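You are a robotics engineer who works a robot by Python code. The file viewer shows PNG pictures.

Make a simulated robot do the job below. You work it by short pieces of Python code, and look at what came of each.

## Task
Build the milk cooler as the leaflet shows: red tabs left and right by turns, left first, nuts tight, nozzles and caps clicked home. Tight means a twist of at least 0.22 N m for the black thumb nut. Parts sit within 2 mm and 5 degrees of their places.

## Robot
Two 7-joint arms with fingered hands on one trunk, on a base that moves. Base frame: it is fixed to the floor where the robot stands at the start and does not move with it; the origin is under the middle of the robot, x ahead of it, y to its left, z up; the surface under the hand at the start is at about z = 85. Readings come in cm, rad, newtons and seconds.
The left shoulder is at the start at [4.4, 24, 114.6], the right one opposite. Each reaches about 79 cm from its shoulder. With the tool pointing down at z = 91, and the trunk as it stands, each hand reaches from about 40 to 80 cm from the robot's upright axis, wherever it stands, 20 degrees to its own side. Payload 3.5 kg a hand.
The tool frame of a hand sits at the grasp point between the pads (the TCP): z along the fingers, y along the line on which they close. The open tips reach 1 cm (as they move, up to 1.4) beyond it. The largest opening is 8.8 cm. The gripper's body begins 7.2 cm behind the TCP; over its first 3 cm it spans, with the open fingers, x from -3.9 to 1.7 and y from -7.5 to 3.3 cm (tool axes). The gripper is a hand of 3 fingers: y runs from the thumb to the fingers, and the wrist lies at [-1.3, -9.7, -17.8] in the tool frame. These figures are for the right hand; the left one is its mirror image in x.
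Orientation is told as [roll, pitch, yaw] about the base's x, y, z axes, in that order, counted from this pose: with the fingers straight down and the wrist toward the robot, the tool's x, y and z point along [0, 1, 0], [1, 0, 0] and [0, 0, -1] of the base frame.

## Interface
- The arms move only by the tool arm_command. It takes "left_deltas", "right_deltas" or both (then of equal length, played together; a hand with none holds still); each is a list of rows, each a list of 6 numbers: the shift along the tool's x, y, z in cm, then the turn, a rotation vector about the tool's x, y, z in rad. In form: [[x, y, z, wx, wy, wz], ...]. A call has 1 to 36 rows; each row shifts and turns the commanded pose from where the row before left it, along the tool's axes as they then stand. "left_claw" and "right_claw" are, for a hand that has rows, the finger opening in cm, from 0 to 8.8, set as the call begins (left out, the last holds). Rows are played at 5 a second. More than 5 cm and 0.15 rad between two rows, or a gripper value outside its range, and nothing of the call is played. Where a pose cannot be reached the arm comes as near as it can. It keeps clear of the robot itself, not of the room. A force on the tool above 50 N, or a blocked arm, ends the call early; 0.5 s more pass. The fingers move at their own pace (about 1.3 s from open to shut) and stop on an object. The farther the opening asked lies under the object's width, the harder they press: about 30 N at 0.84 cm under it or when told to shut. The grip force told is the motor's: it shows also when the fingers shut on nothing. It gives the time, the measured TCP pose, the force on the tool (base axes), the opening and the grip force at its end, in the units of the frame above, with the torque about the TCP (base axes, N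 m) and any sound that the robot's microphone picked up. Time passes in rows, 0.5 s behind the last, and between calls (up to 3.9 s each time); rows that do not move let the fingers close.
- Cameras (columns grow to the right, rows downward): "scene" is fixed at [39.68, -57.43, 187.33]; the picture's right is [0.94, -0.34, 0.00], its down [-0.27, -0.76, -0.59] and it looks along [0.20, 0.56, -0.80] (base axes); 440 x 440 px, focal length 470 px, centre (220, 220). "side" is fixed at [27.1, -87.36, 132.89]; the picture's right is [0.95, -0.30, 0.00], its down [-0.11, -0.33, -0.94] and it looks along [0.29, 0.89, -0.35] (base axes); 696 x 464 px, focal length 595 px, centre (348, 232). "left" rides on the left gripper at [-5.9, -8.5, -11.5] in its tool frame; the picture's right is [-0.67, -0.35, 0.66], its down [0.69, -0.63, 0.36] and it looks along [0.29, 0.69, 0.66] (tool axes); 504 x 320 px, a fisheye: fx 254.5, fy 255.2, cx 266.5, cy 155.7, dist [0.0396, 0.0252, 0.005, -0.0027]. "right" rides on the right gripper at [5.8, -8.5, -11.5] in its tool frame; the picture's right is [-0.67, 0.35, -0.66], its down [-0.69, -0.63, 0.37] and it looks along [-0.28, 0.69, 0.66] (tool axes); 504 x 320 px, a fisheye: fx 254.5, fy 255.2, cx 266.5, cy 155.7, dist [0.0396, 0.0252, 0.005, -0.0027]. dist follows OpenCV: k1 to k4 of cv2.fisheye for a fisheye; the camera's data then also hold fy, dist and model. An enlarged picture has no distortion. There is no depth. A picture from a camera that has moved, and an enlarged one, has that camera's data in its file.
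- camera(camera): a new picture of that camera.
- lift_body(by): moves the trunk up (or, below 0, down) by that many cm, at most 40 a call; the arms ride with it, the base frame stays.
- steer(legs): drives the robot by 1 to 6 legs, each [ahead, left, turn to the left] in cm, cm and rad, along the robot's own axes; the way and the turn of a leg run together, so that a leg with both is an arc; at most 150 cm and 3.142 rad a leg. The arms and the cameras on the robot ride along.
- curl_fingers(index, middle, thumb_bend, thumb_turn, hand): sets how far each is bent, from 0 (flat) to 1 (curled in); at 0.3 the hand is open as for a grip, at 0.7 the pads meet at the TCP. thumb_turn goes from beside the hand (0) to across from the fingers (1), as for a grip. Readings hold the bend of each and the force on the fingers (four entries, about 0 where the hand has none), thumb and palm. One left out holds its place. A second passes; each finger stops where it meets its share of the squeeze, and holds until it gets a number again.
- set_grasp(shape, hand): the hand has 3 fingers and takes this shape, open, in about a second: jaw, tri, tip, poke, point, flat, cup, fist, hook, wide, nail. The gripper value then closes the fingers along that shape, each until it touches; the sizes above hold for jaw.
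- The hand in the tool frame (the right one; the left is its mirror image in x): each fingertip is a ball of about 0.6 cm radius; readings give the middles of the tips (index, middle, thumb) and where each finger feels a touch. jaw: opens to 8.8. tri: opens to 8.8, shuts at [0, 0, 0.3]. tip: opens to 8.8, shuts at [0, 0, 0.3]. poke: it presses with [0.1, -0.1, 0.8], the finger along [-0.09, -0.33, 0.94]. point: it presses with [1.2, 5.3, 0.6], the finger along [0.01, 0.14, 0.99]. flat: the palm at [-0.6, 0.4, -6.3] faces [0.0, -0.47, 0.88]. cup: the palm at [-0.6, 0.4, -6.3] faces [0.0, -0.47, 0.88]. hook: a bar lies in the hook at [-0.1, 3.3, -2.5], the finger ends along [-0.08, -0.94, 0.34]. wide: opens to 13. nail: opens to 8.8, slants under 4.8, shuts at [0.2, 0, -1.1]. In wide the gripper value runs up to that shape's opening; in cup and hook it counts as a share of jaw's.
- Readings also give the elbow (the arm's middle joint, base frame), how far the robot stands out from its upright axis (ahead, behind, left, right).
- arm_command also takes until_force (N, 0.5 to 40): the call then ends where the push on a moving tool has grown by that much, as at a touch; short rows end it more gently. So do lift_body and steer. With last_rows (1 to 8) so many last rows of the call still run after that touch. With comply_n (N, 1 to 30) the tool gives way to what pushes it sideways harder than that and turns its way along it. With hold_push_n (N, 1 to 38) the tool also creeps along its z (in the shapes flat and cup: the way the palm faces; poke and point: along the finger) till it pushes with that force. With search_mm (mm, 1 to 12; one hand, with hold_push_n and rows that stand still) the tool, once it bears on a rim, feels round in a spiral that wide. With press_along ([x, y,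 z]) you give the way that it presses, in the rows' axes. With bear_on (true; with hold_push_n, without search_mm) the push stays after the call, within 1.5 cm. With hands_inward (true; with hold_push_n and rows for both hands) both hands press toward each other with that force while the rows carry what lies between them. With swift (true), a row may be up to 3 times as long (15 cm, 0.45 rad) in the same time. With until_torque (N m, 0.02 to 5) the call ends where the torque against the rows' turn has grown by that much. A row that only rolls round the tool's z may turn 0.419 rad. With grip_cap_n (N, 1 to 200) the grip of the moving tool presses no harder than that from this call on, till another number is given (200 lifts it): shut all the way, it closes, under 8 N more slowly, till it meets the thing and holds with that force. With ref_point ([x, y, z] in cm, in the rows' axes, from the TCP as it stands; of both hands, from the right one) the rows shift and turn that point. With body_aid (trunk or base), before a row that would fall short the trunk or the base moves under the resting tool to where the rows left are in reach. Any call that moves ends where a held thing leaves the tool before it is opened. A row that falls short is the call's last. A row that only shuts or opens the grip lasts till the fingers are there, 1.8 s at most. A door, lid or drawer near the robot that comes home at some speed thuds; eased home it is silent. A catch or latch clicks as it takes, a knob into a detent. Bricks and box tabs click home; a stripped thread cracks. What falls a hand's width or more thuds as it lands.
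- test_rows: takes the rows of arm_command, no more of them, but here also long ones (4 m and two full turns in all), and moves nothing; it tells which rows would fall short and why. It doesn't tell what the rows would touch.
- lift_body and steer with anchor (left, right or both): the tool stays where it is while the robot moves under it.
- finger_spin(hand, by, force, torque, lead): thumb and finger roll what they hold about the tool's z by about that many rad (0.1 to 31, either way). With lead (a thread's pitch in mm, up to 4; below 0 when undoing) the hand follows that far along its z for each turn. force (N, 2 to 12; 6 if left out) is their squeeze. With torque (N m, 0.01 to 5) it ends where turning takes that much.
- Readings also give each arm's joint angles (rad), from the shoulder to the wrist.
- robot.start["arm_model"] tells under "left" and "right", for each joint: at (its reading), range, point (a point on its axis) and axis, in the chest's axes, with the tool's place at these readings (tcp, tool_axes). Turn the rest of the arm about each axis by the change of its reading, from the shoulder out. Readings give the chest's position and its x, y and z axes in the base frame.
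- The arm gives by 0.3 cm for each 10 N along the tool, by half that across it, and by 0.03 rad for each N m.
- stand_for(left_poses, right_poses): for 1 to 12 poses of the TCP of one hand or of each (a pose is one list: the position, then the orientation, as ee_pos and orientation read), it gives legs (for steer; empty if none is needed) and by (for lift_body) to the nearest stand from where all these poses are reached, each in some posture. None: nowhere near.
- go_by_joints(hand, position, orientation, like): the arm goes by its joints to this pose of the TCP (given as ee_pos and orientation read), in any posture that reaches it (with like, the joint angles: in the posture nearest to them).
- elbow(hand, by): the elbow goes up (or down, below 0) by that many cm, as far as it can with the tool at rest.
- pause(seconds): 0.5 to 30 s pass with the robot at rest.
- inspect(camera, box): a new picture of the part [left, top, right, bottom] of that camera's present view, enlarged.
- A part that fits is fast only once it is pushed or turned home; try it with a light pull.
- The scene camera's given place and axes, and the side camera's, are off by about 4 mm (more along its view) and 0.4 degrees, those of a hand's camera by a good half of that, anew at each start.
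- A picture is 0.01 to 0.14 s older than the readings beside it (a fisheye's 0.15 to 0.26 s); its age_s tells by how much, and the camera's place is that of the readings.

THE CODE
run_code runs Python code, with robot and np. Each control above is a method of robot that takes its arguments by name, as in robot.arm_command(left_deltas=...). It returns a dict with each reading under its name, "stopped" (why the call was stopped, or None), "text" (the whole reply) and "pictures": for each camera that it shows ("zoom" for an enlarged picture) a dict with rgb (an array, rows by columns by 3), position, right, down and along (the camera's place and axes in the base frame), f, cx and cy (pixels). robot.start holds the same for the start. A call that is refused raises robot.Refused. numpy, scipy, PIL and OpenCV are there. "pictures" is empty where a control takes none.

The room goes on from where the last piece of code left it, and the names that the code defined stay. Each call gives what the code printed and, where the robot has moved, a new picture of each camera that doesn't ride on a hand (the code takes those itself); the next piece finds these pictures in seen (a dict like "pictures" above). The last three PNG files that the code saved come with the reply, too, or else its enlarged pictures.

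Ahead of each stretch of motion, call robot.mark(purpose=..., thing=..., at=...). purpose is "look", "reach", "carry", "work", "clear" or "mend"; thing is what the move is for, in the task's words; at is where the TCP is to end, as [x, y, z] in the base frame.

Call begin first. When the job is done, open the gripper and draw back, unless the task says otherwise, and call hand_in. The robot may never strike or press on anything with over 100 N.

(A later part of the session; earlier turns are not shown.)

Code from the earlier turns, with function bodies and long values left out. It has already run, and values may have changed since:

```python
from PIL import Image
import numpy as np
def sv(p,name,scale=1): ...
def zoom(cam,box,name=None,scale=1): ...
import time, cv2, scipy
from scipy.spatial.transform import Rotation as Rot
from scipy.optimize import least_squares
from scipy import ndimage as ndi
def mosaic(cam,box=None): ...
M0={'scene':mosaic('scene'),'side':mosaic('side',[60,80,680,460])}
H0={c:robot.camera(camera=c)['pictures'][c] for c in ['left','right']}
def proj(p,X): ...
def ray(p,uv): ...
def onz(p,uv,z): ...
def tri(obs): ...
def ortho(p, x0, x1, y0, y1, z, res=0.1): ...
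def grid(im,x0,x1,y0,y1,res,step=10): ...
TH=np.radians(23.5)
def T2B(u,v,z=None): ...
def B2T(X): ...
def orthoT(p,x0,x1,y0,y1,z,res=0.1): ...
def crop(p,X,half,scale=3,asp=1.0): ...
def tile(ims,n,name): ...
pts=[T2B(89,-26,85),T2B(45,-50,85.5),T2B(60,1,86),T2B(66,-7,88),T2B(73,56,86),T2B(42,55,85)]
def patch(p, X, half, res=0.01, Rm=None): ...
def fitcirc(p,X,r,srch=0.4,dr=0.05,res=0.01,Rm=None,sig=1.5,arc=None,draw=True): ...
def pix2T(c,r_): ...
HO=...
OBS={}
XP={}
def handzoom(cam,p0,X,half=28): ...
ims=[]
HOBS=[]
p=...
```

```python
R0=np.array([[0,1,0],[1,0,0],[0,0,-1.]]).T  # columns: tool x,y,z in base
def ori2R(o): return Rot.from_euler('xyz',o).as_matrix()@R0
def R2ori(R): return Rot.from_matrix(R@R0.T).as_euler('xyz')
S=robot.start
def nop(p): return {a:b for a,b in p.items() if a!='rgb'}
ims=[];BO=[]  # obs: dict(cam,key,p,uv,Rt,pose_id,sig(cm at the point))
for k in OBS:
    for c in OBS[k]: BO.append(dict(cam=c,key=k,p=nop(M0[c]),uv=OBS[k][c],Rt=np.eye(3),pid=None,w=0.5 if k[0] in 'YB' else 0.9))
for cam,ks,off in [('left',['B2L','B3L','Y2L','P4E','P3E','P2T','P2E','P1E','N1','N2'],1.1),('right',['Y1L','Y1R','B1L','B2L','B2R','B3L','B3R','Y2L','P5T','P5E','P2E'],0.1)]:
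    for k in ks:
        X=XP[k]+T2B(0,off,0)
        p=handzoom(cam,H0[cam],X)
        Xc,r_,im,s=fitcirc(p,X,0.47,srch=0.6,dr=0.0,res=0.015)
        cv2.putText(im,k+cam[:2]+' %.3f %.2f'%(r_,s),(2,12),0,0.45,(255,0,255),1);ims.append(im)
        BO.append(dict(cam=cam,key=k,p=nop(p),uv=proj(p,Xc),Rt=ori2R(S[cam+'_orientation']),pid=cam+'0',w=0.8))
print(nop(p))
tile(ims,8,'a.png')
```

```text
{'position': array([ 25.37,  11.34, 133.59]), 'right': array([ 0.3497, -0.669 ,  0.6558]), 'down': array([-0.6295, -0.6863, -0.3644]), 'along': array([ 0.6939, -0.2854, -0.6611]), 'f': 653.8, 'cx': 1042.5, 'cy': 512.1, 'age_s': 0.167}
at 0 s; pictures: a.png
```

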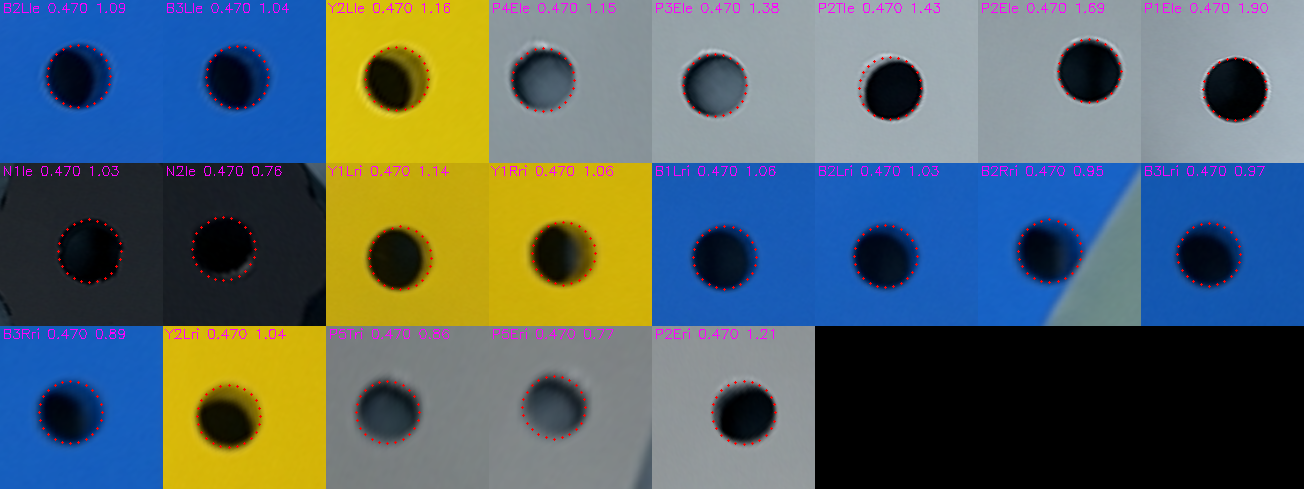

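```python
def croppix(p,X,half,scale,q): 
    uv=proj(p,X);return np.array([int(uv[0]-half),int(uv[1]-half)])+np.array(q)/scale
ims=[]
for k,X,qs,qc in [('SR',T2B(42.3,-9.5,92),(243,106),(306,223)),('SL',T2B(42.3,13.5,92),(238,123),(297,215))]:
    Xs,e=tri([(M0['side'],croppix(M0['side'],X,130,2,qs)),(M0['scene'],croppix(M0['scene'],X,100,3,qc))]);print(k,B2T(Xs),e)
    XP[k]=Xs
    for c,q in [('side',croppix(M0['side'],X,130,2,qs)),('scene',croppix(M0['scene'],X,100,3,qc))]:
        Xc,r_,im,s=fitcirc(M0[c],onz(M0[c],q,Xs[2]),0.3,srch=0.1,dr=0.04,res=0.005,sig=3);ims.append(im);print(c,r_)
        BO.append(dict(cam=c,key=k,p=nop(M0[c]),uv=proj(M0[c],Xc),Rt=np.eye(3),pid=None,w=0.7))
    for cam,off in [('left',0.9),('right',0)]:
        X=Xs+T2B(0,off,0)
        p=handzoom(cam,H0[cam],X)
        if p is None: continue
        im,_=patch(p,X,1.5,0.01);ims.append(im)
tile(ims,4,'a.png')
```

```text
SR [42.1225429 -9.9938676 94.7129348] [0.26563051174899993, 0.26563051174900854]
side 0.302
scene 0.302
SL [42.16913693 12.89714116 94.69927086] [0.3327939823528837, 0.3327939823528823]
side 0.289
scene 0.298
at 0 s; pictures: a.png
```

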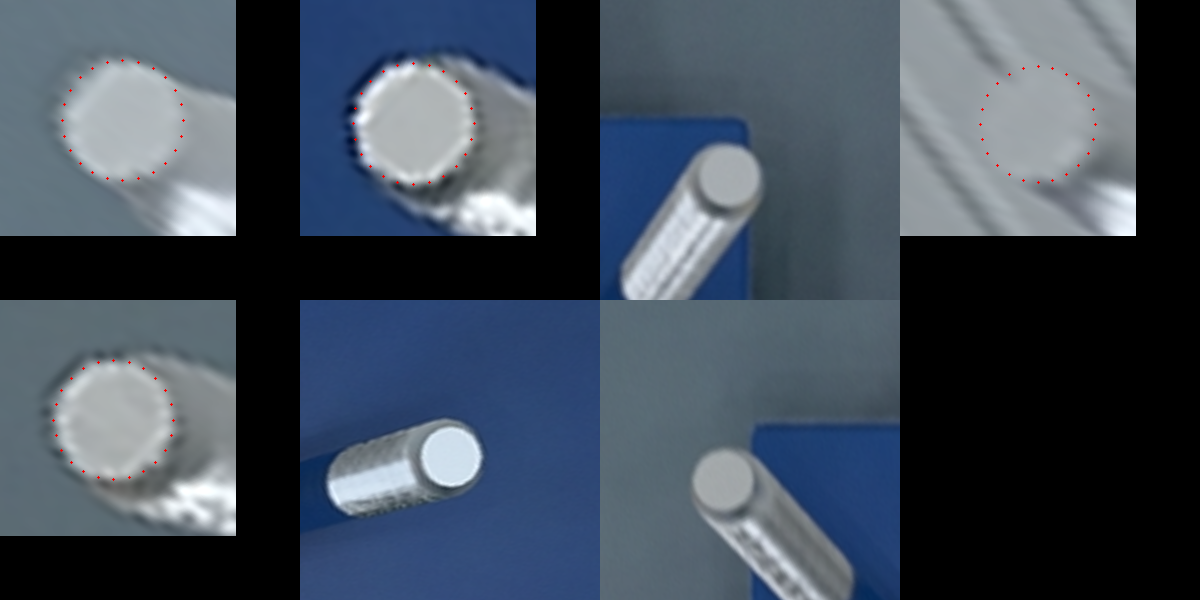

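```python
for k,cam,off,q in [('SR','right',0,(128,177)),('SL','left',0.9,(150,157)),('SL','right',0,(123,181))]:
    X=XP[k]+T2B(0,off,0)+T2B(-(q[1]-150)*0.01,-(q[0]-150)*0.01,0)
    p=handzoom(cam,H0[cam],X)
    Xc,r_,im,s=fitcirc(p,X,0.3,srch=0.06,dr=0.0,res=0.005,sig=3)
    BO.append(dict(cam=cam,key=k,p=nop(p),uv=proj(p,Xc),Rt=ori2R(S[cam+'_orientation']),pid=cam+'0',w=0.7))
CAMS=['scene','side','left','right']
CAL={c:np.zeros(6) for c in CAMS}
def corr(p,cam,Rt=None,cal=None,extra=None):
    x=(cal or CAL)[cam]
    if Rt is None: Rt=np.eye(3)
    w=Rt@x[3:]; t=Rt@x[:3]
    if extra is not None: w=w+extra[3:];t=t+extra[:3]
    Rm=Rot.from_rotvec(w).as_matrix()
    q=dict(p);q['position']=p['position']+t
    for a in ['right','down','along']: q[a]=Rm@p[a]
    return q
DIST=[(g+'L',g+'R') for g in ['Y1','B1','B2','B3','Y2']]+[('CF','CN'),('SL','SR')]+[(g+'T',g+'E') for g in ['P1','P2','P3','P5']]
LEVEL=[['Y1L','Y1R','B1L','B1R','B2L','B2R','B3L','B3R','Y2L','Y2R'],['CF','CN'],['SL','SR'],['P1T','P1E','P2T','P2E'],['P3T','P3E','P4E','P5T','P5E'],['N1','N2']]
EXTRA=[]
def BA(verbose=True,L=23.0):
    global CAL,XP,PE
    keys=sorted({o['key'] for o in BO});pids=sorted({o['pid'] for o in BO if o['pid']})
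    ki={k:i for i,k in enumerate(keys)};pi={k:i for i,k in enumerate(pids)}
    x0=np.concatenate([CAL[c] for c in CAMS]+[XP[k] for k in keys]+[np.zeros(6*len(pids))])
    D=np.array([ray(o['p'],o['uv']) for o in BO]);P=np.array([o['p']['position'] for o in BO]);RT=np.array([o['Rt'] for o in BO])
    ci=np.array([CAMS.index(o['cam']) for o in BO]);kk=np.array([ki[o['key']] for o in BO]);pp=np.array([pi.get(o['pid'],-1) for o in BO])
    W=np.array([o['w']/o['p']['f'] if o['cam'] in('scene','side') else o['w']/1500 for o in BO])
    def un(x): return x[:24].reshape(4,6),x[24:24+3*len(keys)].reshape(-1,3),np.vstack([x[24+3*len(keys):].reshape(-1,6),np.zeros((1,6))])
    def obsres(x):
        C,X,E=un(x)
        w=np.einsum('nij,nj->ni',RT,C[ci,3:])+E[pp,3:];t=np.einsum('nij,nj->ni',RT,C[ci,:3])+E[pp,:3]
        d=Rot.from_rotvec(w).apply(D);v=X[kk]-P-t;n=np.linalg.norm(v,axis=1,keepdims=True)
        return (v/n-d),n
    def res(x):
        C,X,E=un(x);e,n=obsres(x)
        r=[(e/W[:,None]).ravel()]
        for i,c in enumerate(CAMS):
            s=(0.35,0.005) if i<2 else (0.2,0.003)
            r+= [C[i,:3]/s[0],C[i,3:]/s[1]]
        r+=[(E[:-1,:3]/0.03).ravel(),(E[:-1,3:]/0.001).ravel()]
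        r.append([(np.linalg.norm(X[ki[a]]-X[ki[b]])-L)/0.02 for a,b in DIST])
        for g in LEVEL:
            z=np.array([X[ki[k],2] for k in g]);r.append((z-z.mean())/0.015)
        for fn in EXTRA: r.append(fn({k:X[ki[k]] for k in keys},dict(zip(CAMS,C))))
        return np.concatenate([np.ravel(a) for a in r])
    s=least_squares(res,x0,loss='soft_l1',f_scale=2.0,x_scale='jac')
    C,X,E=un(s.x);CAL={c:C[i] for i,c in enumerate(CAMS)}
    for k in keys:XP[k]=X[ki[k]]
    PE={k:E[pi[k]] for k in pids}
    e,n=obsres(s.x);er=np.linalg.norm(e,axis=1)*n[:,0]
    if verbose:
        print('cost',s.cost)
        for c in CAMS: print(c,CAL[c][:3].round(2),np.degrees(CAL[c][3:]).round(2),'rms',np.sqrt(np.mean(er[ci==CAMS.index(c)]**2)).round(3))
        print([(BO[i]['cam'],BO[i]['key'],BO[i]['pid'],er[i].round(3)) for i in np.argsort(-er)[:5]])
        cov=np.linalg.inv(s.jac.T@s.jac);i=24+3*ki['SL'];print('sd SL',np.sqrt(np.diag(cov)[i:i+3]))
BA()
for k in XP: print(k,B2T(XP[k]).round(2))
print([round(np.linalg.norm(XP[a]-XP[b]),3) for a,b in DIST])
```

```text
cost 4.542133829663153
scene [ 0.01 -0.11 -0.16] [0.29 0.06 0.38] rms 0.007
side [-0.17 -0.03 -0.01] [ 0.05 -0.06 -0.03] rms 0.005
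left [-0.14 -0.   -0.04] [-0.09 -0.1   0.08] rms 0.006
right [ 0.2   0.05 -0.02] [ 0.04  0.2  -0.05] rms 0.007
[('side', 'N2', None, np.float64(0.02)), ('left', 'N2', 'left0', np.float64(0.017)), ('scene', 'P4E', None, np.float64(0.017)), ('scene', 'N1', None, np.float64(0.016)), ('scene', 'N2', None, np.float64(0.015))]
sd SL [0.13919579 0.14103902 0.13071194]
Y1L [ 33.13 -21.95  86.43]
Y1R [ 33.12 -44.95  86.43]
B1L [ 41.19 -20.16  86.43]
B1R [ 41.18 -43.16  86.43]
B2L [ 50.17 -20.31  86.43]
B2R [ 49.98 -43.31  86.43]
B3L [ 58.93 -20.27  86.43]
B3R [ 58.93 -43.27  86.43]
Y2L [ 66.24 -19.98  86.43]
Y2R [ 66.24 -42.98  86.43]
CF [ 67.73 -49.87  86.16]
CN [ 44.73 -49.91  86.16]
P5T [ 88.81 -25.95  85.16]
P5E [ 81.65 -47.8   85.16]
P4E [81.41 55.39 85.16]
P3E [65.31 54.76 85.16]
P3T [42.31 54.87 85.16]
P2T [55.48 45.99 86.36]
P2E [53.36 23.09 86.36]
P1T [33.67 47.2  86.36]
P1E [33.92 24.2  86.36]
N1 [41.6  26.33 86.48]
N2 [72.54 56.32 86.48]
SR [42.05 -9.47 94.68]
SL [42.06 13.52 94.67]
[np.float64(23.003), np.float64(23.001), np.float64(23.0), np.float64(23.0), np.float64(23.0), np.float64(23.0), np.float64(22.998), np.float64(23.0), np.float64(23.001), np.float64(23.002), np.float64(22.998)]
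at 0 s; pictures: 140_zoom.png, 141_zoom.png, 142_zoom.png
```

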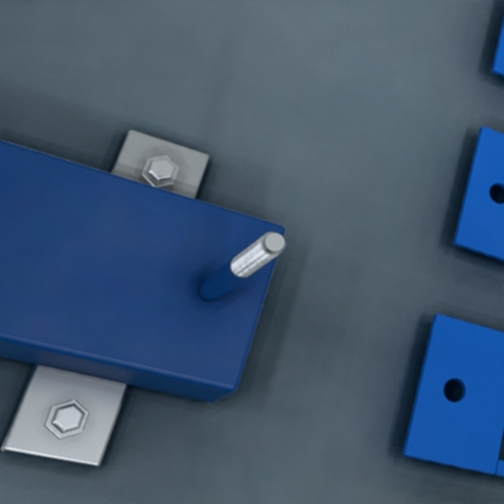

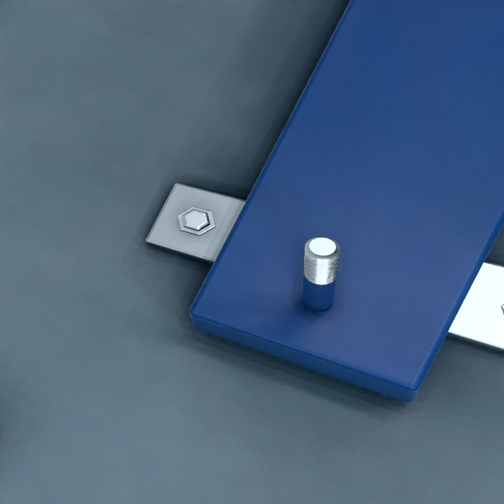

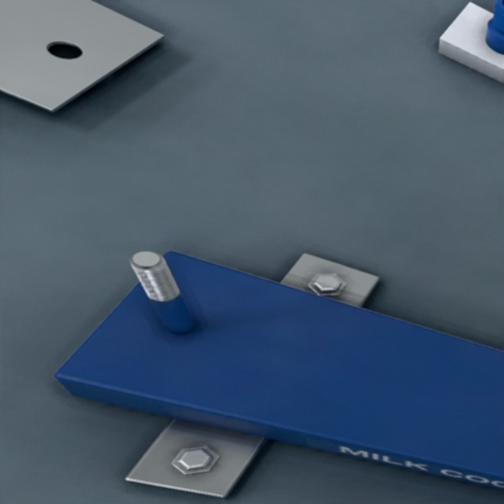

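```python
def FC(c,M=None): return corr((M or M0)[c],c)
def vplane(p,Xc,half_w,z0,z1,res=0.01):
    # picture on the vertical plane through Xc that faces the camera
    d=np.asarray(Xc)-p['position'];d[2]=0;d/=np.linalg.norm(d);rt=np.array([d[1],-d[0],0])
    a=np.arange(-half_w+res/2,half_w,res);zs=np.arange(z1-res/2,z0,-res)
    Z,A=np.meshgrid(zs,a,indexing='ij');P=np.array([Xc[0],Xc[1],0])+A[...,None]*rt+Z[...,None]*np.array([0,0,1.])
    uv=proj(p,P)-0.5
    im=cv2.remap(np.ascontiguousarray(p['rgb']),uv[...,0].astype(np.float32),uv[...,1].astype(np.float32),cv2.INTER_CUBIC)
    for z in np.arange(np.ceil(z0*2)/2,z1,0.5):
        r=int((z1-z)/res);cv2.line(im,(0,r),(12,r),(255,255,0),1);cv2.line(im,(im.shape[1]-12,r),(im.shape[1],r),(255,255,0),1)
        if z%1==0:cv2.putText(im,'%g'%z,(14,r+4),0,0.4,(255,255,0),1)
    for x in np.arange(-np.floor(half_w*2)/2,half_w,0.5):
        c=int((x+half_w)/res);cv2.line(im,(c,0),(c,8 if x else 25),(255,255,0),1);cv2.line(im,(c,im.shape[0]-(8 if x else 25)),(c,im.shape[0]),(255,255,0),1)
    return im
# nozzle tops from the two top views
ims=[]
for k,a,b in [('Z1',(608,369),(523,312)),('Z2',(671,369),(590,312)),('Z3',(733,369),(657,312)),('Z4',(796,369),(723,312))]:
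    ua=proj(M0['scene'],T2B(*pix2T(*a),85));ub=proj(M0['side'],T2B(*pix2T(*b),85))
    X,e=tri([(FC('scene'),ua),(FC('side'),ub)])
    o=[]
    for c in ['scene','side']:
        Xc,r_,im,s=fitcirc(FC(c),X,0.38,srch=0.15,dr=0.06);ims.append(im);o.append((FC(c),proj(FC(c),Xc)))
    X,e=tri(o);XP[k]=X;print(k,B2T(X).round(2),np.round(e,3),r_)
tile(ims,8,'a.png')
for k,a,b in [('C1',(715,435),(690,425)),('C2',(759,443),(734,433))]:
    ua=proj(M0['scene'],T2B(*pix2T(*a),85));ub=proj(M0['side'],T2B(*pix2T(*b),85))
    X,e=tri([(FC('scene'),ua),(FC('side'),ub)]);XP[k]=X;print(k,B2T(X).round(2),e)
tile([vplane(FC('side'),XP[k],2.2,84,96,0.0125) for k in ['SR','Z4','C2','N1']],4,'b.png')
```

```text
Z1 [65.06 11.01 90.07] [0.003 0.003] 0.375
Z2 [65.06  5.01 90.07] [0.003 0.003] 0.378
Z3 [65.05 -0.99 90.08] [0.002 0.002] 0.38200000000000006
Z4 [65.05 -6.99 90.08] [0.002 0.002] 0.378
C1 [60.54  3.42 86.41] [0.03612174231033048, 0.036121742310351174]
C2 [59.73 -0.95 86.44] [0.06710418972128918, 0.06710418972130323]
at 0 s; pictures: a.png, b.png
```

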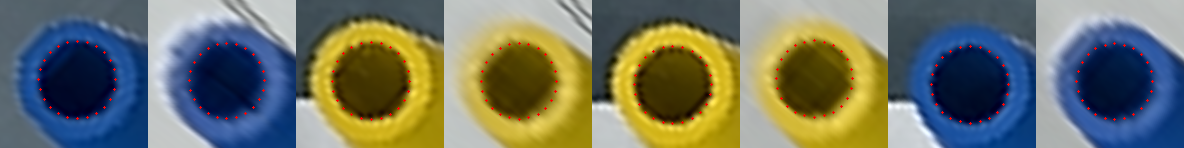

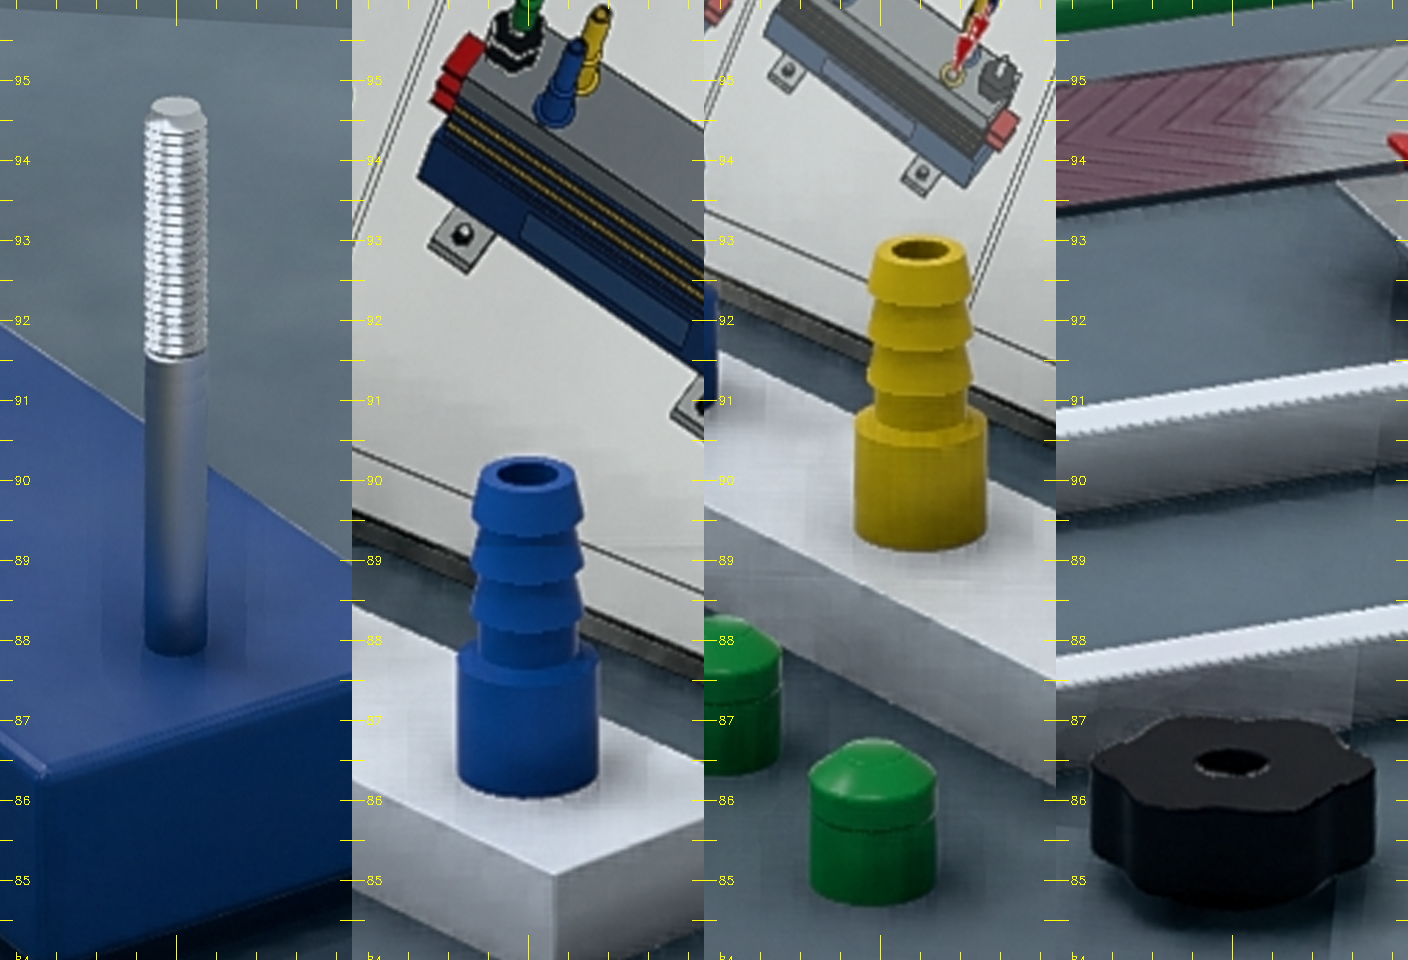

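```python
p=zoom('side',[155,25,260,95],'a.png',2)
p=zoom('right',[180,100,380,320],'b.png',2)
p=zoom('side',[0,0,330,464],'c.png',2)
```

```text
at 0 s; pictures: a.png, b.png, c.png
```

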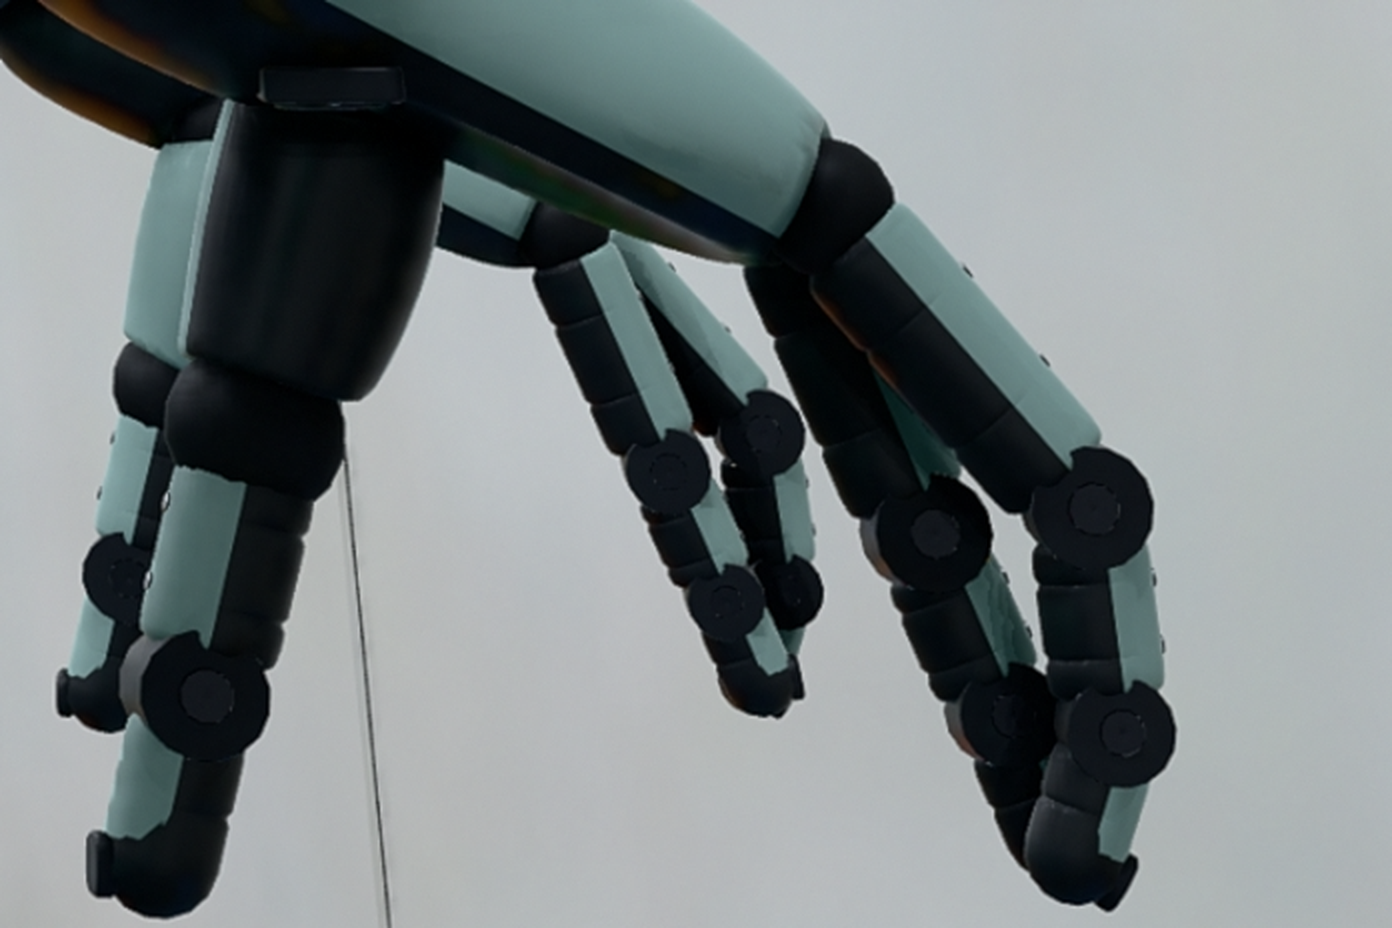

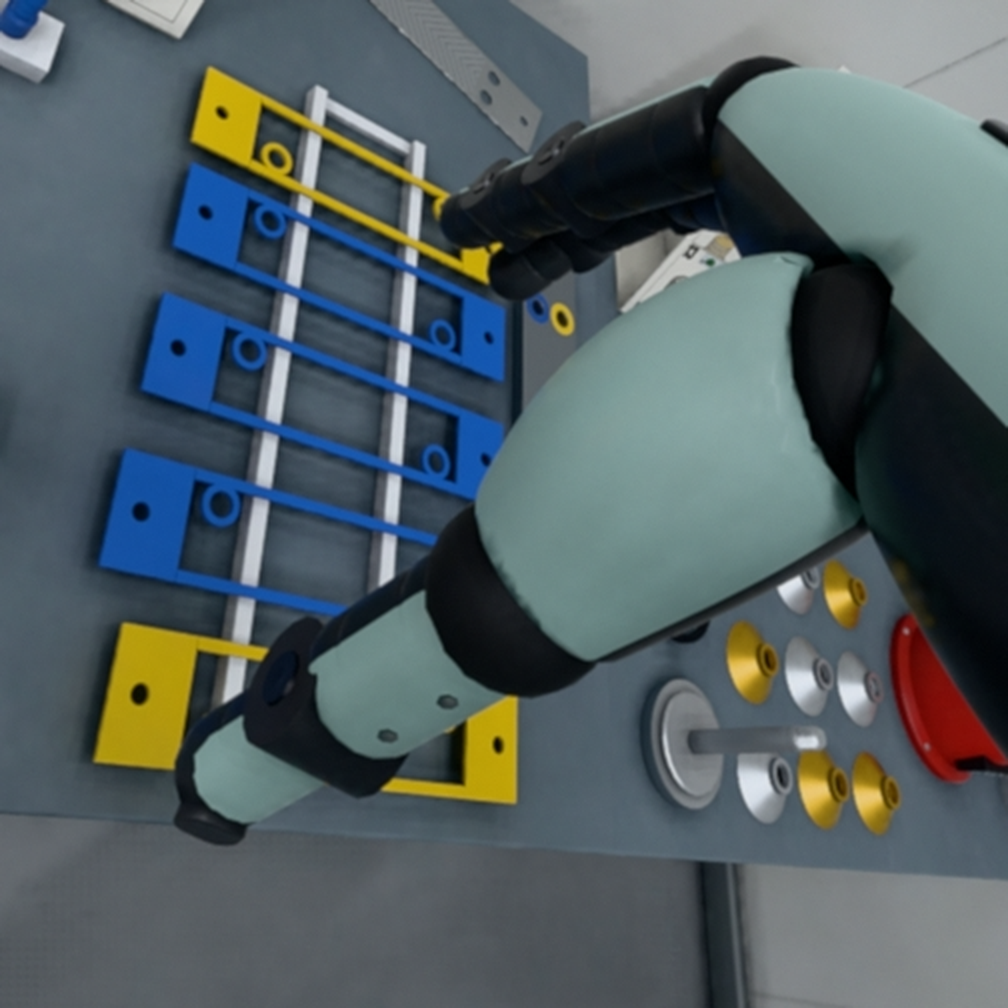

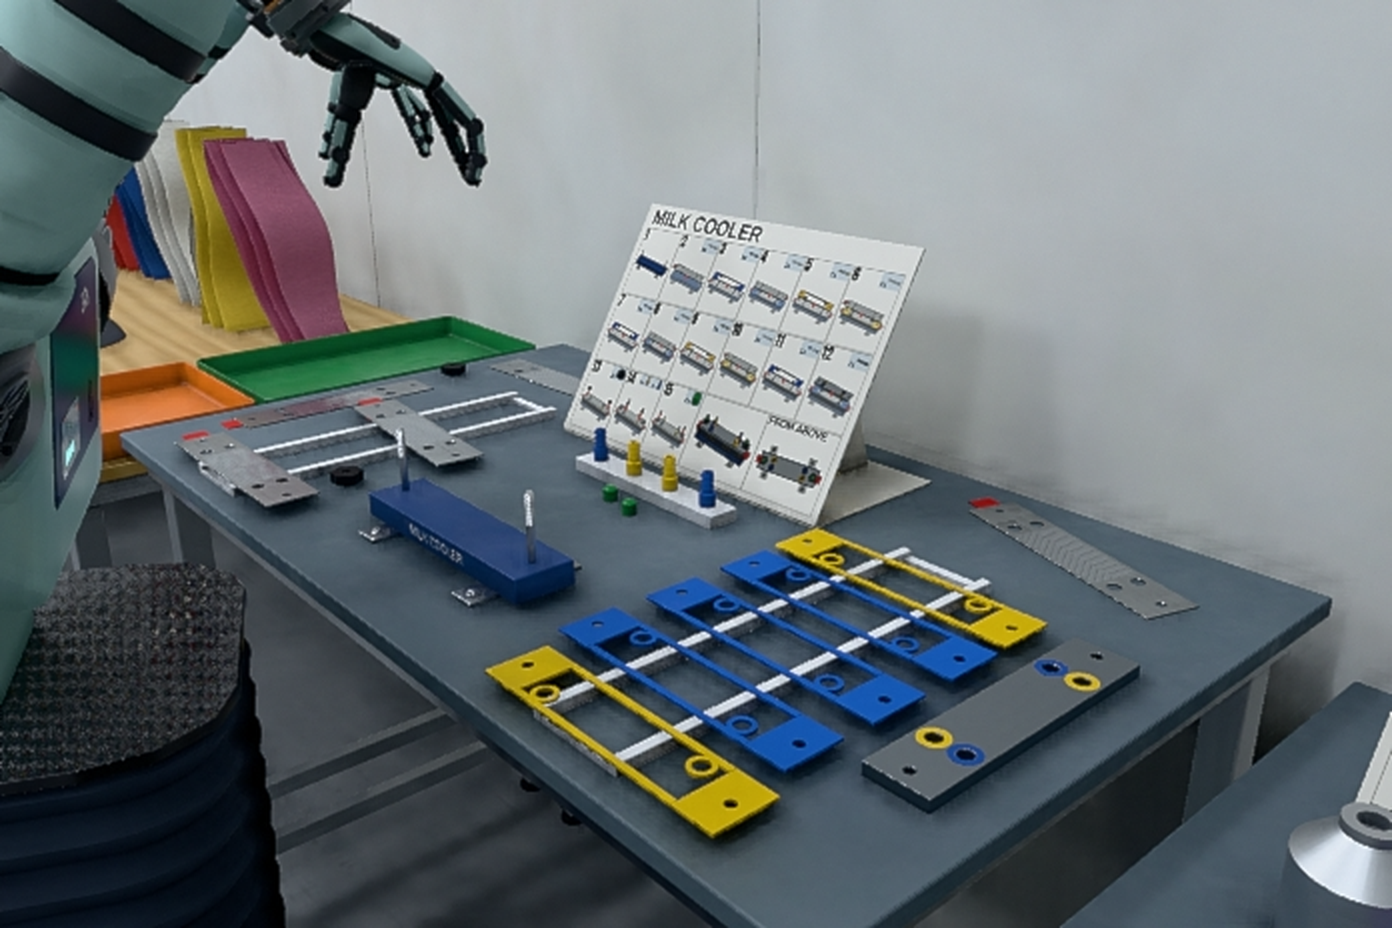

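```python
def pose(u,v,z,yawdeg=0,roll=0,pitch=0): return [float(a) for a in T2B(u,v,z)]+[roll,pitch,float(TH+np.radians(yawdeg))]
Lp={'P1':pose(33.8,35.7,86.3),'P2':pose(54.4,34.5,86.3,-5),'P3':pose(53.8,54.8,85.5,-90),'P4':pose(82,44,85.5,2),'C':pose(42,2,88),'Chi':pose(42,2,98),'N2':pose(72.5,56.3,86),'SL':pose(42,13.5,93)}
Rp={'Y1':pose(33.1,-33.4,86.3),'Y2':pose(66.2,-31.5,86.3),'P5':pose(85.2,-36.9,85.5,-18),'CV':pose(56.2,-49.9,85.6,90),'C':pose(42,2,88),'Chi':pose(42,2,98),'SR':pose(42,-9.5,93),'Z':pose(65,-7,88)}
def sf(l=None,r=None):
    a={}
    if l:a['left_poses']=[Lp[k] for k in l]
    if r:a['right_poses']=[Rp[k] for k in r]
    q=robot.stand_for(**a);print(l,r,'->',q['text'].replace('\n',' | '))
for k in Lp: sf([k])
for k in Rp: sf(None,[k])
sf(list(Lp),list(Rp))
sf(['P1','P2','P3','C','Chi','SL'],['Y1','Y2','CV','C','Chi','SR','Z'])
```

```text
['P1'] None -> legs: [] | by: 10.0
['P2'] None -> legs: [] | by: 0.0
['P3'] None -> legs: [[7.5, 15.0, 0.0]] | by: 0.0
['P4'] None -> legs: [[7.5, 22.5, 0.0]] | by: 0.0
['C'] None -> legs: [] | by: 0.0
['Chi'] None -> legs: [] | by: 0.0
['N2'] None -> legs: [[7.5, 15.0, 0.0]] | by: 0.0
['SL'] None -> legs: [] | by: 10.0
None ['Y1'] -> legs: [] | by: 0.0
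None ['Y2'] -> legs: [[7.5, 7.5, 0.0]] | by: -10.0
None ['P5'] -> legs: [[15.0, 0.0, 0.0], [0.0, 0.0, 0.524]] | by: -10.0
None ['CV'] -> legs: [[15.0, 0.0, 0.0], [0.0, 0.0, 0.262]] | by: -10.0
None ['C'] -> legs: [] | by: 0.0
None ['Chi'] -> legs: [] | by: 0.0
None ['SR'] -> legs: [] | by: 0.0
None ['Z'] -> legs: [[7.5, 7.5, 0.0]] | by: -10.0
['P1', 'P2', 'P3', 'P4', 'C', 'Chi', 'N2', 'SL'] ['Y1', 'Y2', 'P5', 'CV', 'C', 'Chi', 'SR', 'Z'] -> legs: None | by: None
['P1', 'P2', 'P3', 'C', 'Chi', 'SL'] ['Y1', 'Y2', 'CV', 'C', 'Chi', 'SR', 'Z'] -> legs: None | by: None
at 0 s; pictures: scene, side
```

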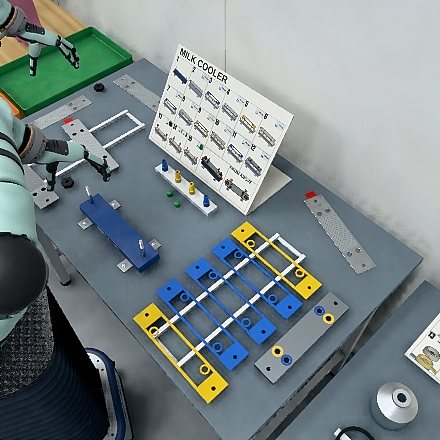

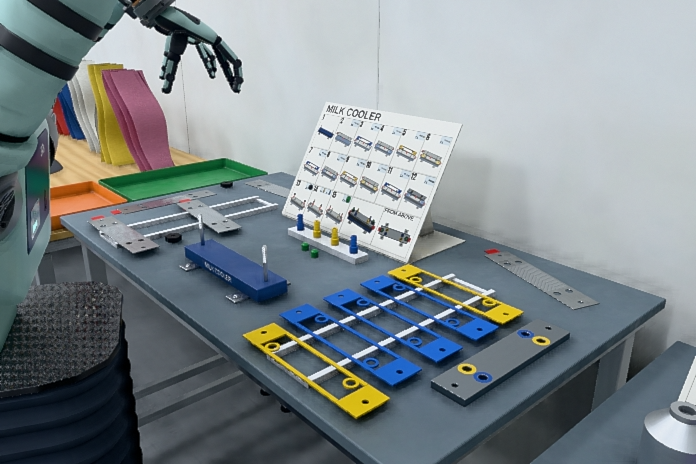

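```python
AM=robot.start['arm_model']
def rod(a,t):
    K=np.array([[0,-a[2],a[1]],[a[2],0,-a[0]],[-a[1],a[0],0]]);return np.eye(3)+np.sin(t)*K+(1-np.cos(t))*K@K
AMN={h:dict(at=np.array(AM[h]['at']),pt=np.array(AM[h]['point']),ax=np.array(AM[h]['axis'])/np.linalg.norm(AM[h]['axis'],axis=1,keepdims=True),tcp=np.array(AM[h]['tcp']),R=Rot.from_matrix(np.array(AM[h]['tool_axes']).T).as_matrix(),rg=np.array(AM[h]['range'])) for h in AM}
def fk(h,q):
    m=AMN[h];R=np.eye(3);t=np.zeros(3);P=[];A=[]
    for i in range(7):
        P.append(R@m['pt'][i]+t);A.append(R@m['ax'][i])
        Ri=rod(m['ax'][i],q[i]-m['at'][i]);t=t+R@(m['pt'][i]-Ri@m['pt'][i]);R=R@Ri
    return R@m['tcp']+t,R@m['R'],np.array(P),np.array(A)
def chest(s): return np.array(s['chest position']),np.array(s['chest axes']).T
def ik(h,ch,X,Rt,q0,it=80,margin=0.05):
    c,Rc=ch;x=Rc.T@(np.asarray(X)-c);Rd=Rc.T@Rt;q=np.array(q0,float);rg=AMN[h]['rg']
    for i in range(it):
        p,R,P,A=fk(h,q);e=np.concatenate([(x-p)/30,Rot.from_matrix(Rd@R.T).as_rotvec()])
        n=np.linalg.norm(e)
        if n<3e-4:break
        J=np.vstack([np.cross(A,p-P).T/30,A.T]);e=e*min(1,0.3/n)
        w=np.ones(7)
        for _ in range(2):
            Jw=J*w;dq=w*(Jw.T@np.linalg.solve(Jw@Jw.T+0.002*np.eye(6),e))
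            bad=((q+dq<rg[:,0]+margin)|(q+dq>rg[:,1]-margin))
            if not bad.any():break
            w[bad]=0
        q=np.clip(q+dq,rg[:,0]+margin,rg[:,1]-margin)
    return q,n
for h in ['left','right']:
    c,Rc=chest(S);p,R,P,A=fk(h,S[h+'_joint angles']);print(c+Rc@p,S[h+'_ee_pos']);print((P@Rc.T+c).round(1))
    m=AMN[h]
    print('seg',np.linalg.norm(np.diff(np.vstack([m['pt'],m['tcp']]),axis=0),axis=1).round(1))
    print('in tool',((m['pt'][4:]-m['tcp'])@m['R']).round(1),(m['ax'][4:]@m['R']).round(2))
    p,R,P,A=fk(h,np.zeros(7));print('zero',P.round(1),A.round(2),p.round(1),R.round(2))
def chest_at(u,v,hd,z=114.74,bow=0.142,fx=1.4):
    a=TH+np.radians(hd);Rz=Rot.from_euler('z',a).as_matrix()
    return T2B(u,v,z)+Rz@np.array([fx,0,0]),Rz@Rot.from_euler('y',bow).as_matrix()
print(robot.test_rows(left_deltas=[[0,0,10,0,0,0],[0,0,10,0,0,0]])['text'])
```

```text
[ 34.05749397  44.22788056 120.33607549] [34.3, 44.65, 120.19]
[[  5.3  17.3 114.3]
 [  4.5  24.  114.6]
 [  3.8  32.9 115.4]
 [  4.2  53.8 119.4]
 [ 11.   53.  126.1]
 [ 24.4  45.5 138.1]
 [ 27.7  45.5 133.7]]
seg [ 6.7  9.  21.3  9.6 19.4  5.5 14.9]
in tool [[  8.7 -23.   -5.8]
 [  1.3  -9.7 -17.8]
 [  1.3  -6.4 -13.4]] [[ 0.38 -0.69  0.62]
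 [-0.42 -0.91  0.06]
 [ 0.   -0.6  -0.8 ]]
zero [[  3.8  17.1   0.1]
 [  3.8  23.8   0.1]
 [  3.8  23.8  -8.9]
 [  6.7  23.9 -30. ]
 [  3.8  23.9 -39.1]
 [  3.9  23.9 -58.6]
 [  3.9  23.9 -64.1]] [[ 0.   -0.95 -0.3 ]
 [ 1.    0.    0.  ]
 [-0.   -0.    1.  ]
 [ 0.   -1.   -0.  ]
 [-0.   -0.    1.  ]
 [-0.   -0.87  0.5 ]
 [-0.   -0.    1.  ]] [  1.   22.7 -78.6] [[-0.   0.8 -0.6]
 [ 1.   0.   0. ]
 [ 0.  -0.6 -0.8]]
[ 33.66532965   5.45028321 122.27390458] [33.82, 5.72, 122.12]
[[  5.3 -17.3 114.3]
 [  6.8 -23.  117.6]
 [ 12.3 -24.3 124.7]
 [ 25.3 -24.5 141.5]
 [ 26.  -15.  142.6]
 [ 24.    4.1 140. ]
 [ 27.3   4.1 135.7]]
seg [ 6.7  9.  21.3  9.6 19.4  5.5 14.9]
in tool [[-20.4  -7.7 -20.4]
 [ -1.3  -9.7 -17.8]
 [ -1.3  -6.4 -13.4]] [[ 0.99 -0.1   0.13]
 [ 0.35 -0.33  0.87]
 [ 0.    0.6   0.8 ]]
zero [[  3.8 -17.5   0.1]
 [  3.8 -24.2   0.1]
 [  3.8 -24.2  -9. ]
 [  6.7 -24.2 -30. ]
 [  3.9 -24.2 -39.2]
 [  3.9 -24.2 -58.6]
 [  3.9 -24.1 -64.1]] [[-0.   -0.96  0.29]
 [-1.   -0.   -0.  ]
 [ 0.    0.   -1.  ]
 [ 0.   -1.   -0.  ]
 [ 0.    0.   -1.  ]
 [ 0.   -0.87 -0.5 ]
 [ 0.    0.   -1.  ]] [  1.  -22.8 -78.7] [[-0.   0.8 -0.6]
 [ 1.   0.   0. ]
 [ 0.  -0.6 -0.8]]
every row is in reach
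left fingertips at the last pose, as now bent (base frame): [[39.0, 43.9, 100.1], [39.1, 45.3, 100.0], [29.1, 44.4, 100.2]]
at 0 s; pictures: scene, side
```

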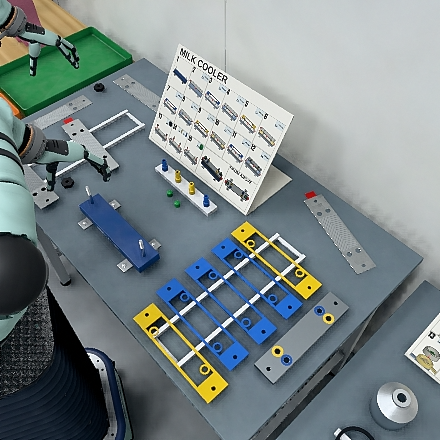

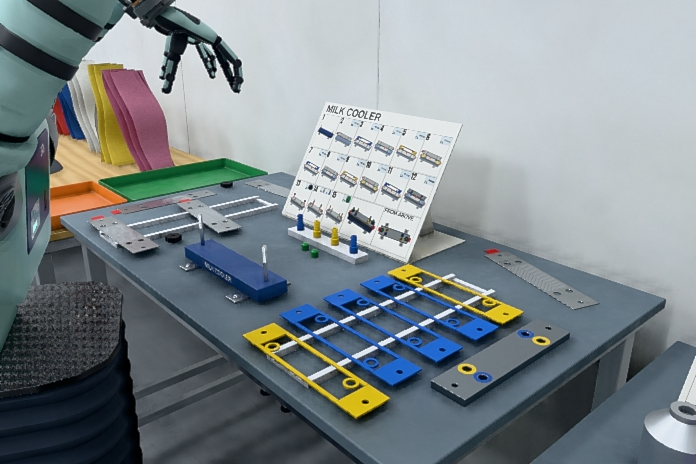

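```python
zoom('scene',[0,220,220,440],'a.png',2)
zoom('side',[0,230,350,464],'b.png',1.6)
zoom('right',[0,170,300,320],'c.png',2)
```

```text
at 0 s; pictures: a.png, b.png, c.png
```

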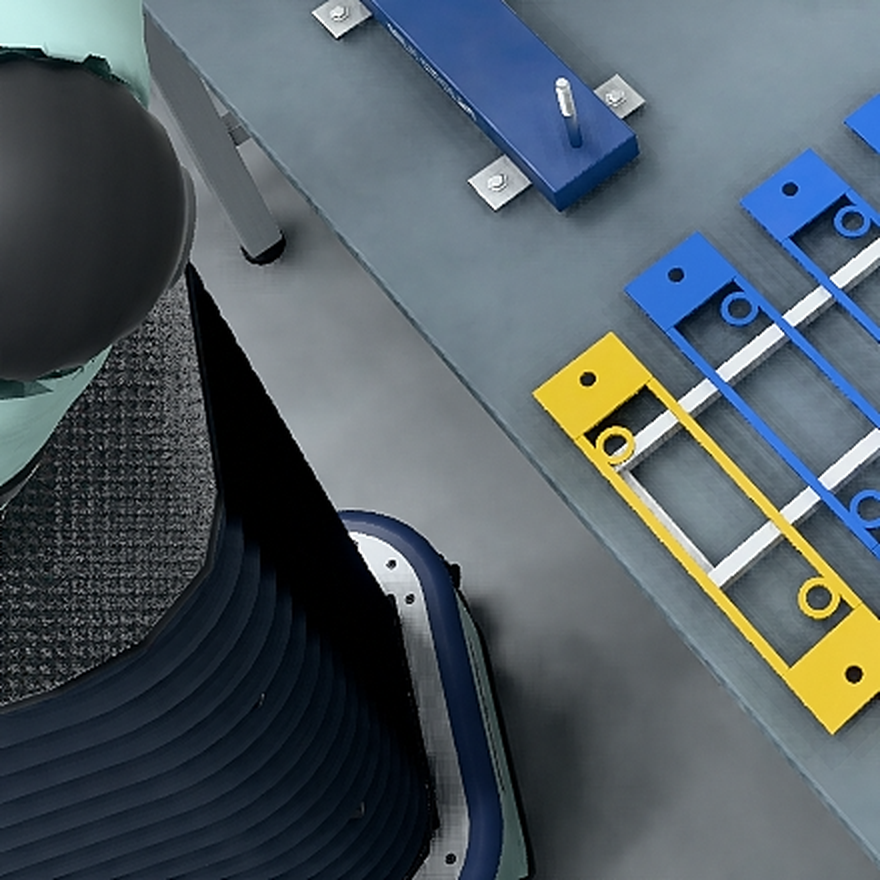

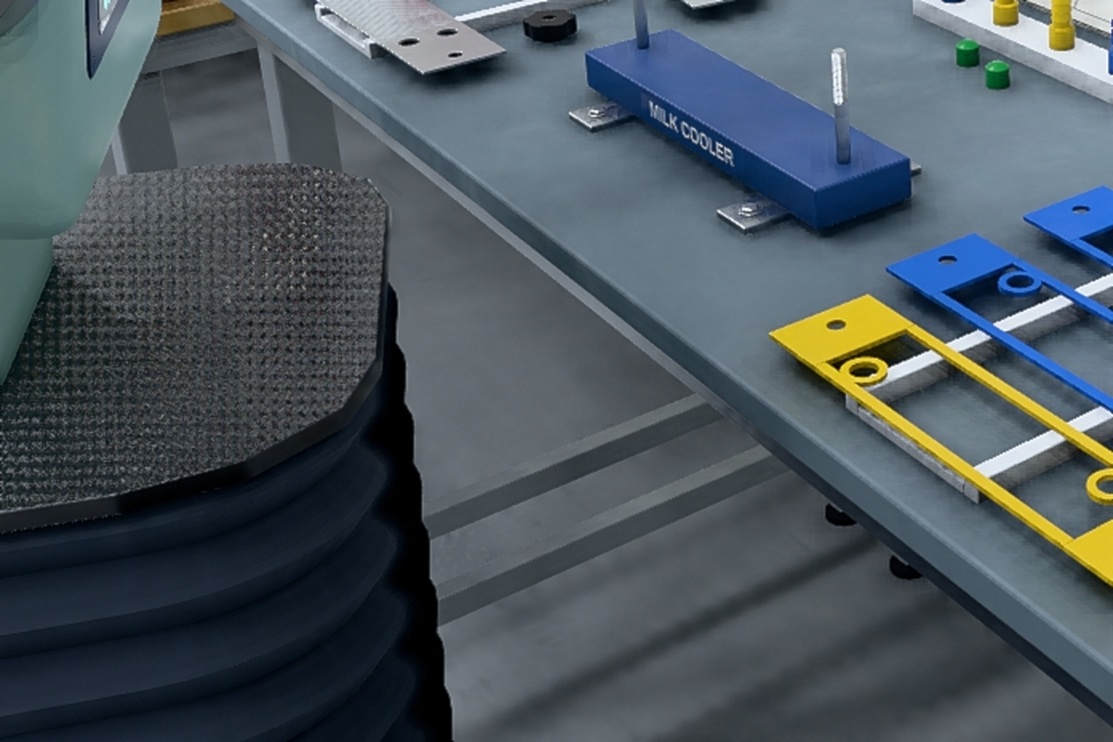

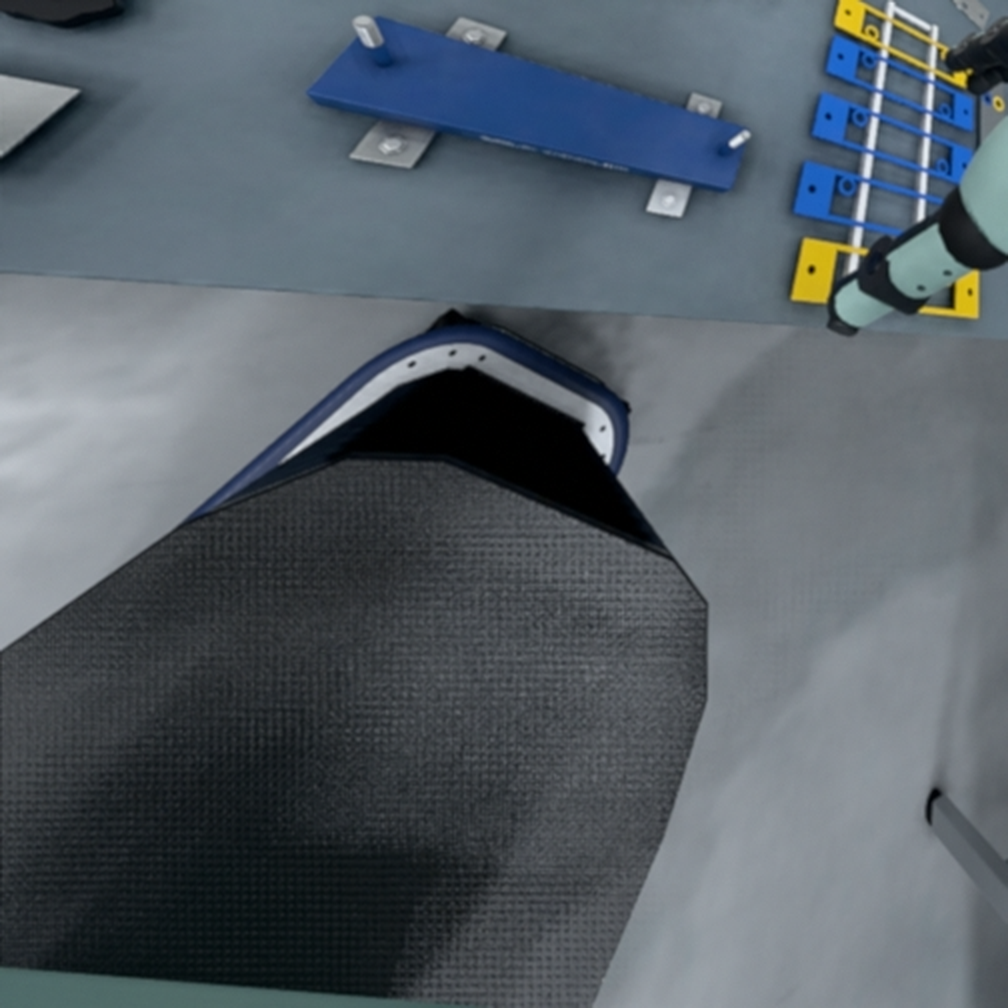

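```python
Ps=corr(S['pictures']['scene'],'scene');Pd=corr(S['pictures']['side'],'side')
def sd(x,y): return np.array([x/3.18,230+y/3.18])
def sc(x,y): return np.array([x/4,220+y/4])
for a,b in [((388,205),(190,265)),((382,345),(218,500)),((345,412),(208,570)),((250,462),(148,642))]:
    X,e=tri([(Pd,sd(*a)),(Ps,sc(*b))]);print(X.round(1),B2T(X).round(1),np.round(e,2))
print('base',[onz(Ps,sc(*q),z).round(1) for q,z in [((450,580),25),((500,820),25),((530,870),8),((458,570),8)]])
print('leg',B2T(onz(Ps,sc(265,255),0)).round(1))
# leaflet corners
for a,b in [((325,102),(179,43)),((462,123),(294,115)),((408,263),(247,214)),((282,214),(149,138))]:
    X,e=tri([(Pd,a),(Ps,b)]);print('leaf',B2T(X).round(1),np.round(e,2))
Image.fromarray(grid(orthoT(FC('scene'),20,105,-65,75,85,0.1),20,105,-65,75,0.1)).save('a.png')
```

```text
[18.7  6.2 89.8] [19.7 -1.8 89.8] [0.17 0.17]
[18.8 -9.2 90.3] [ 13.6 -15.9  90.3] [0.09 0.09]
[ 17.4 -12.3  89.1] [ 11.1 -18.2  89.1] [0.03 0.03]
[ 14.  -15.1  89.1] [  6.8 -19.4  89.1] [0.03 0.03]
base [array([22.8,  9.4, 25. ]), array([ 22.6, -11.5,  25. ]), array([ 22.4, -11.7,   8. ]), array([21.9, 17.1,  8. ])]
leg [32.5 55.   0. ]
leaf [ 85.1  26.2 111.4] [0.13 0.13]
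leaf [ 85.8 -16.2 111.7] [0.03 0.03]
leaf [ 71.6 -16.1  85.2] [0.06 0.06]
leaf [70.3 25.7 85.3] [0. 0.]
at 0 s; pictures: a.png
```

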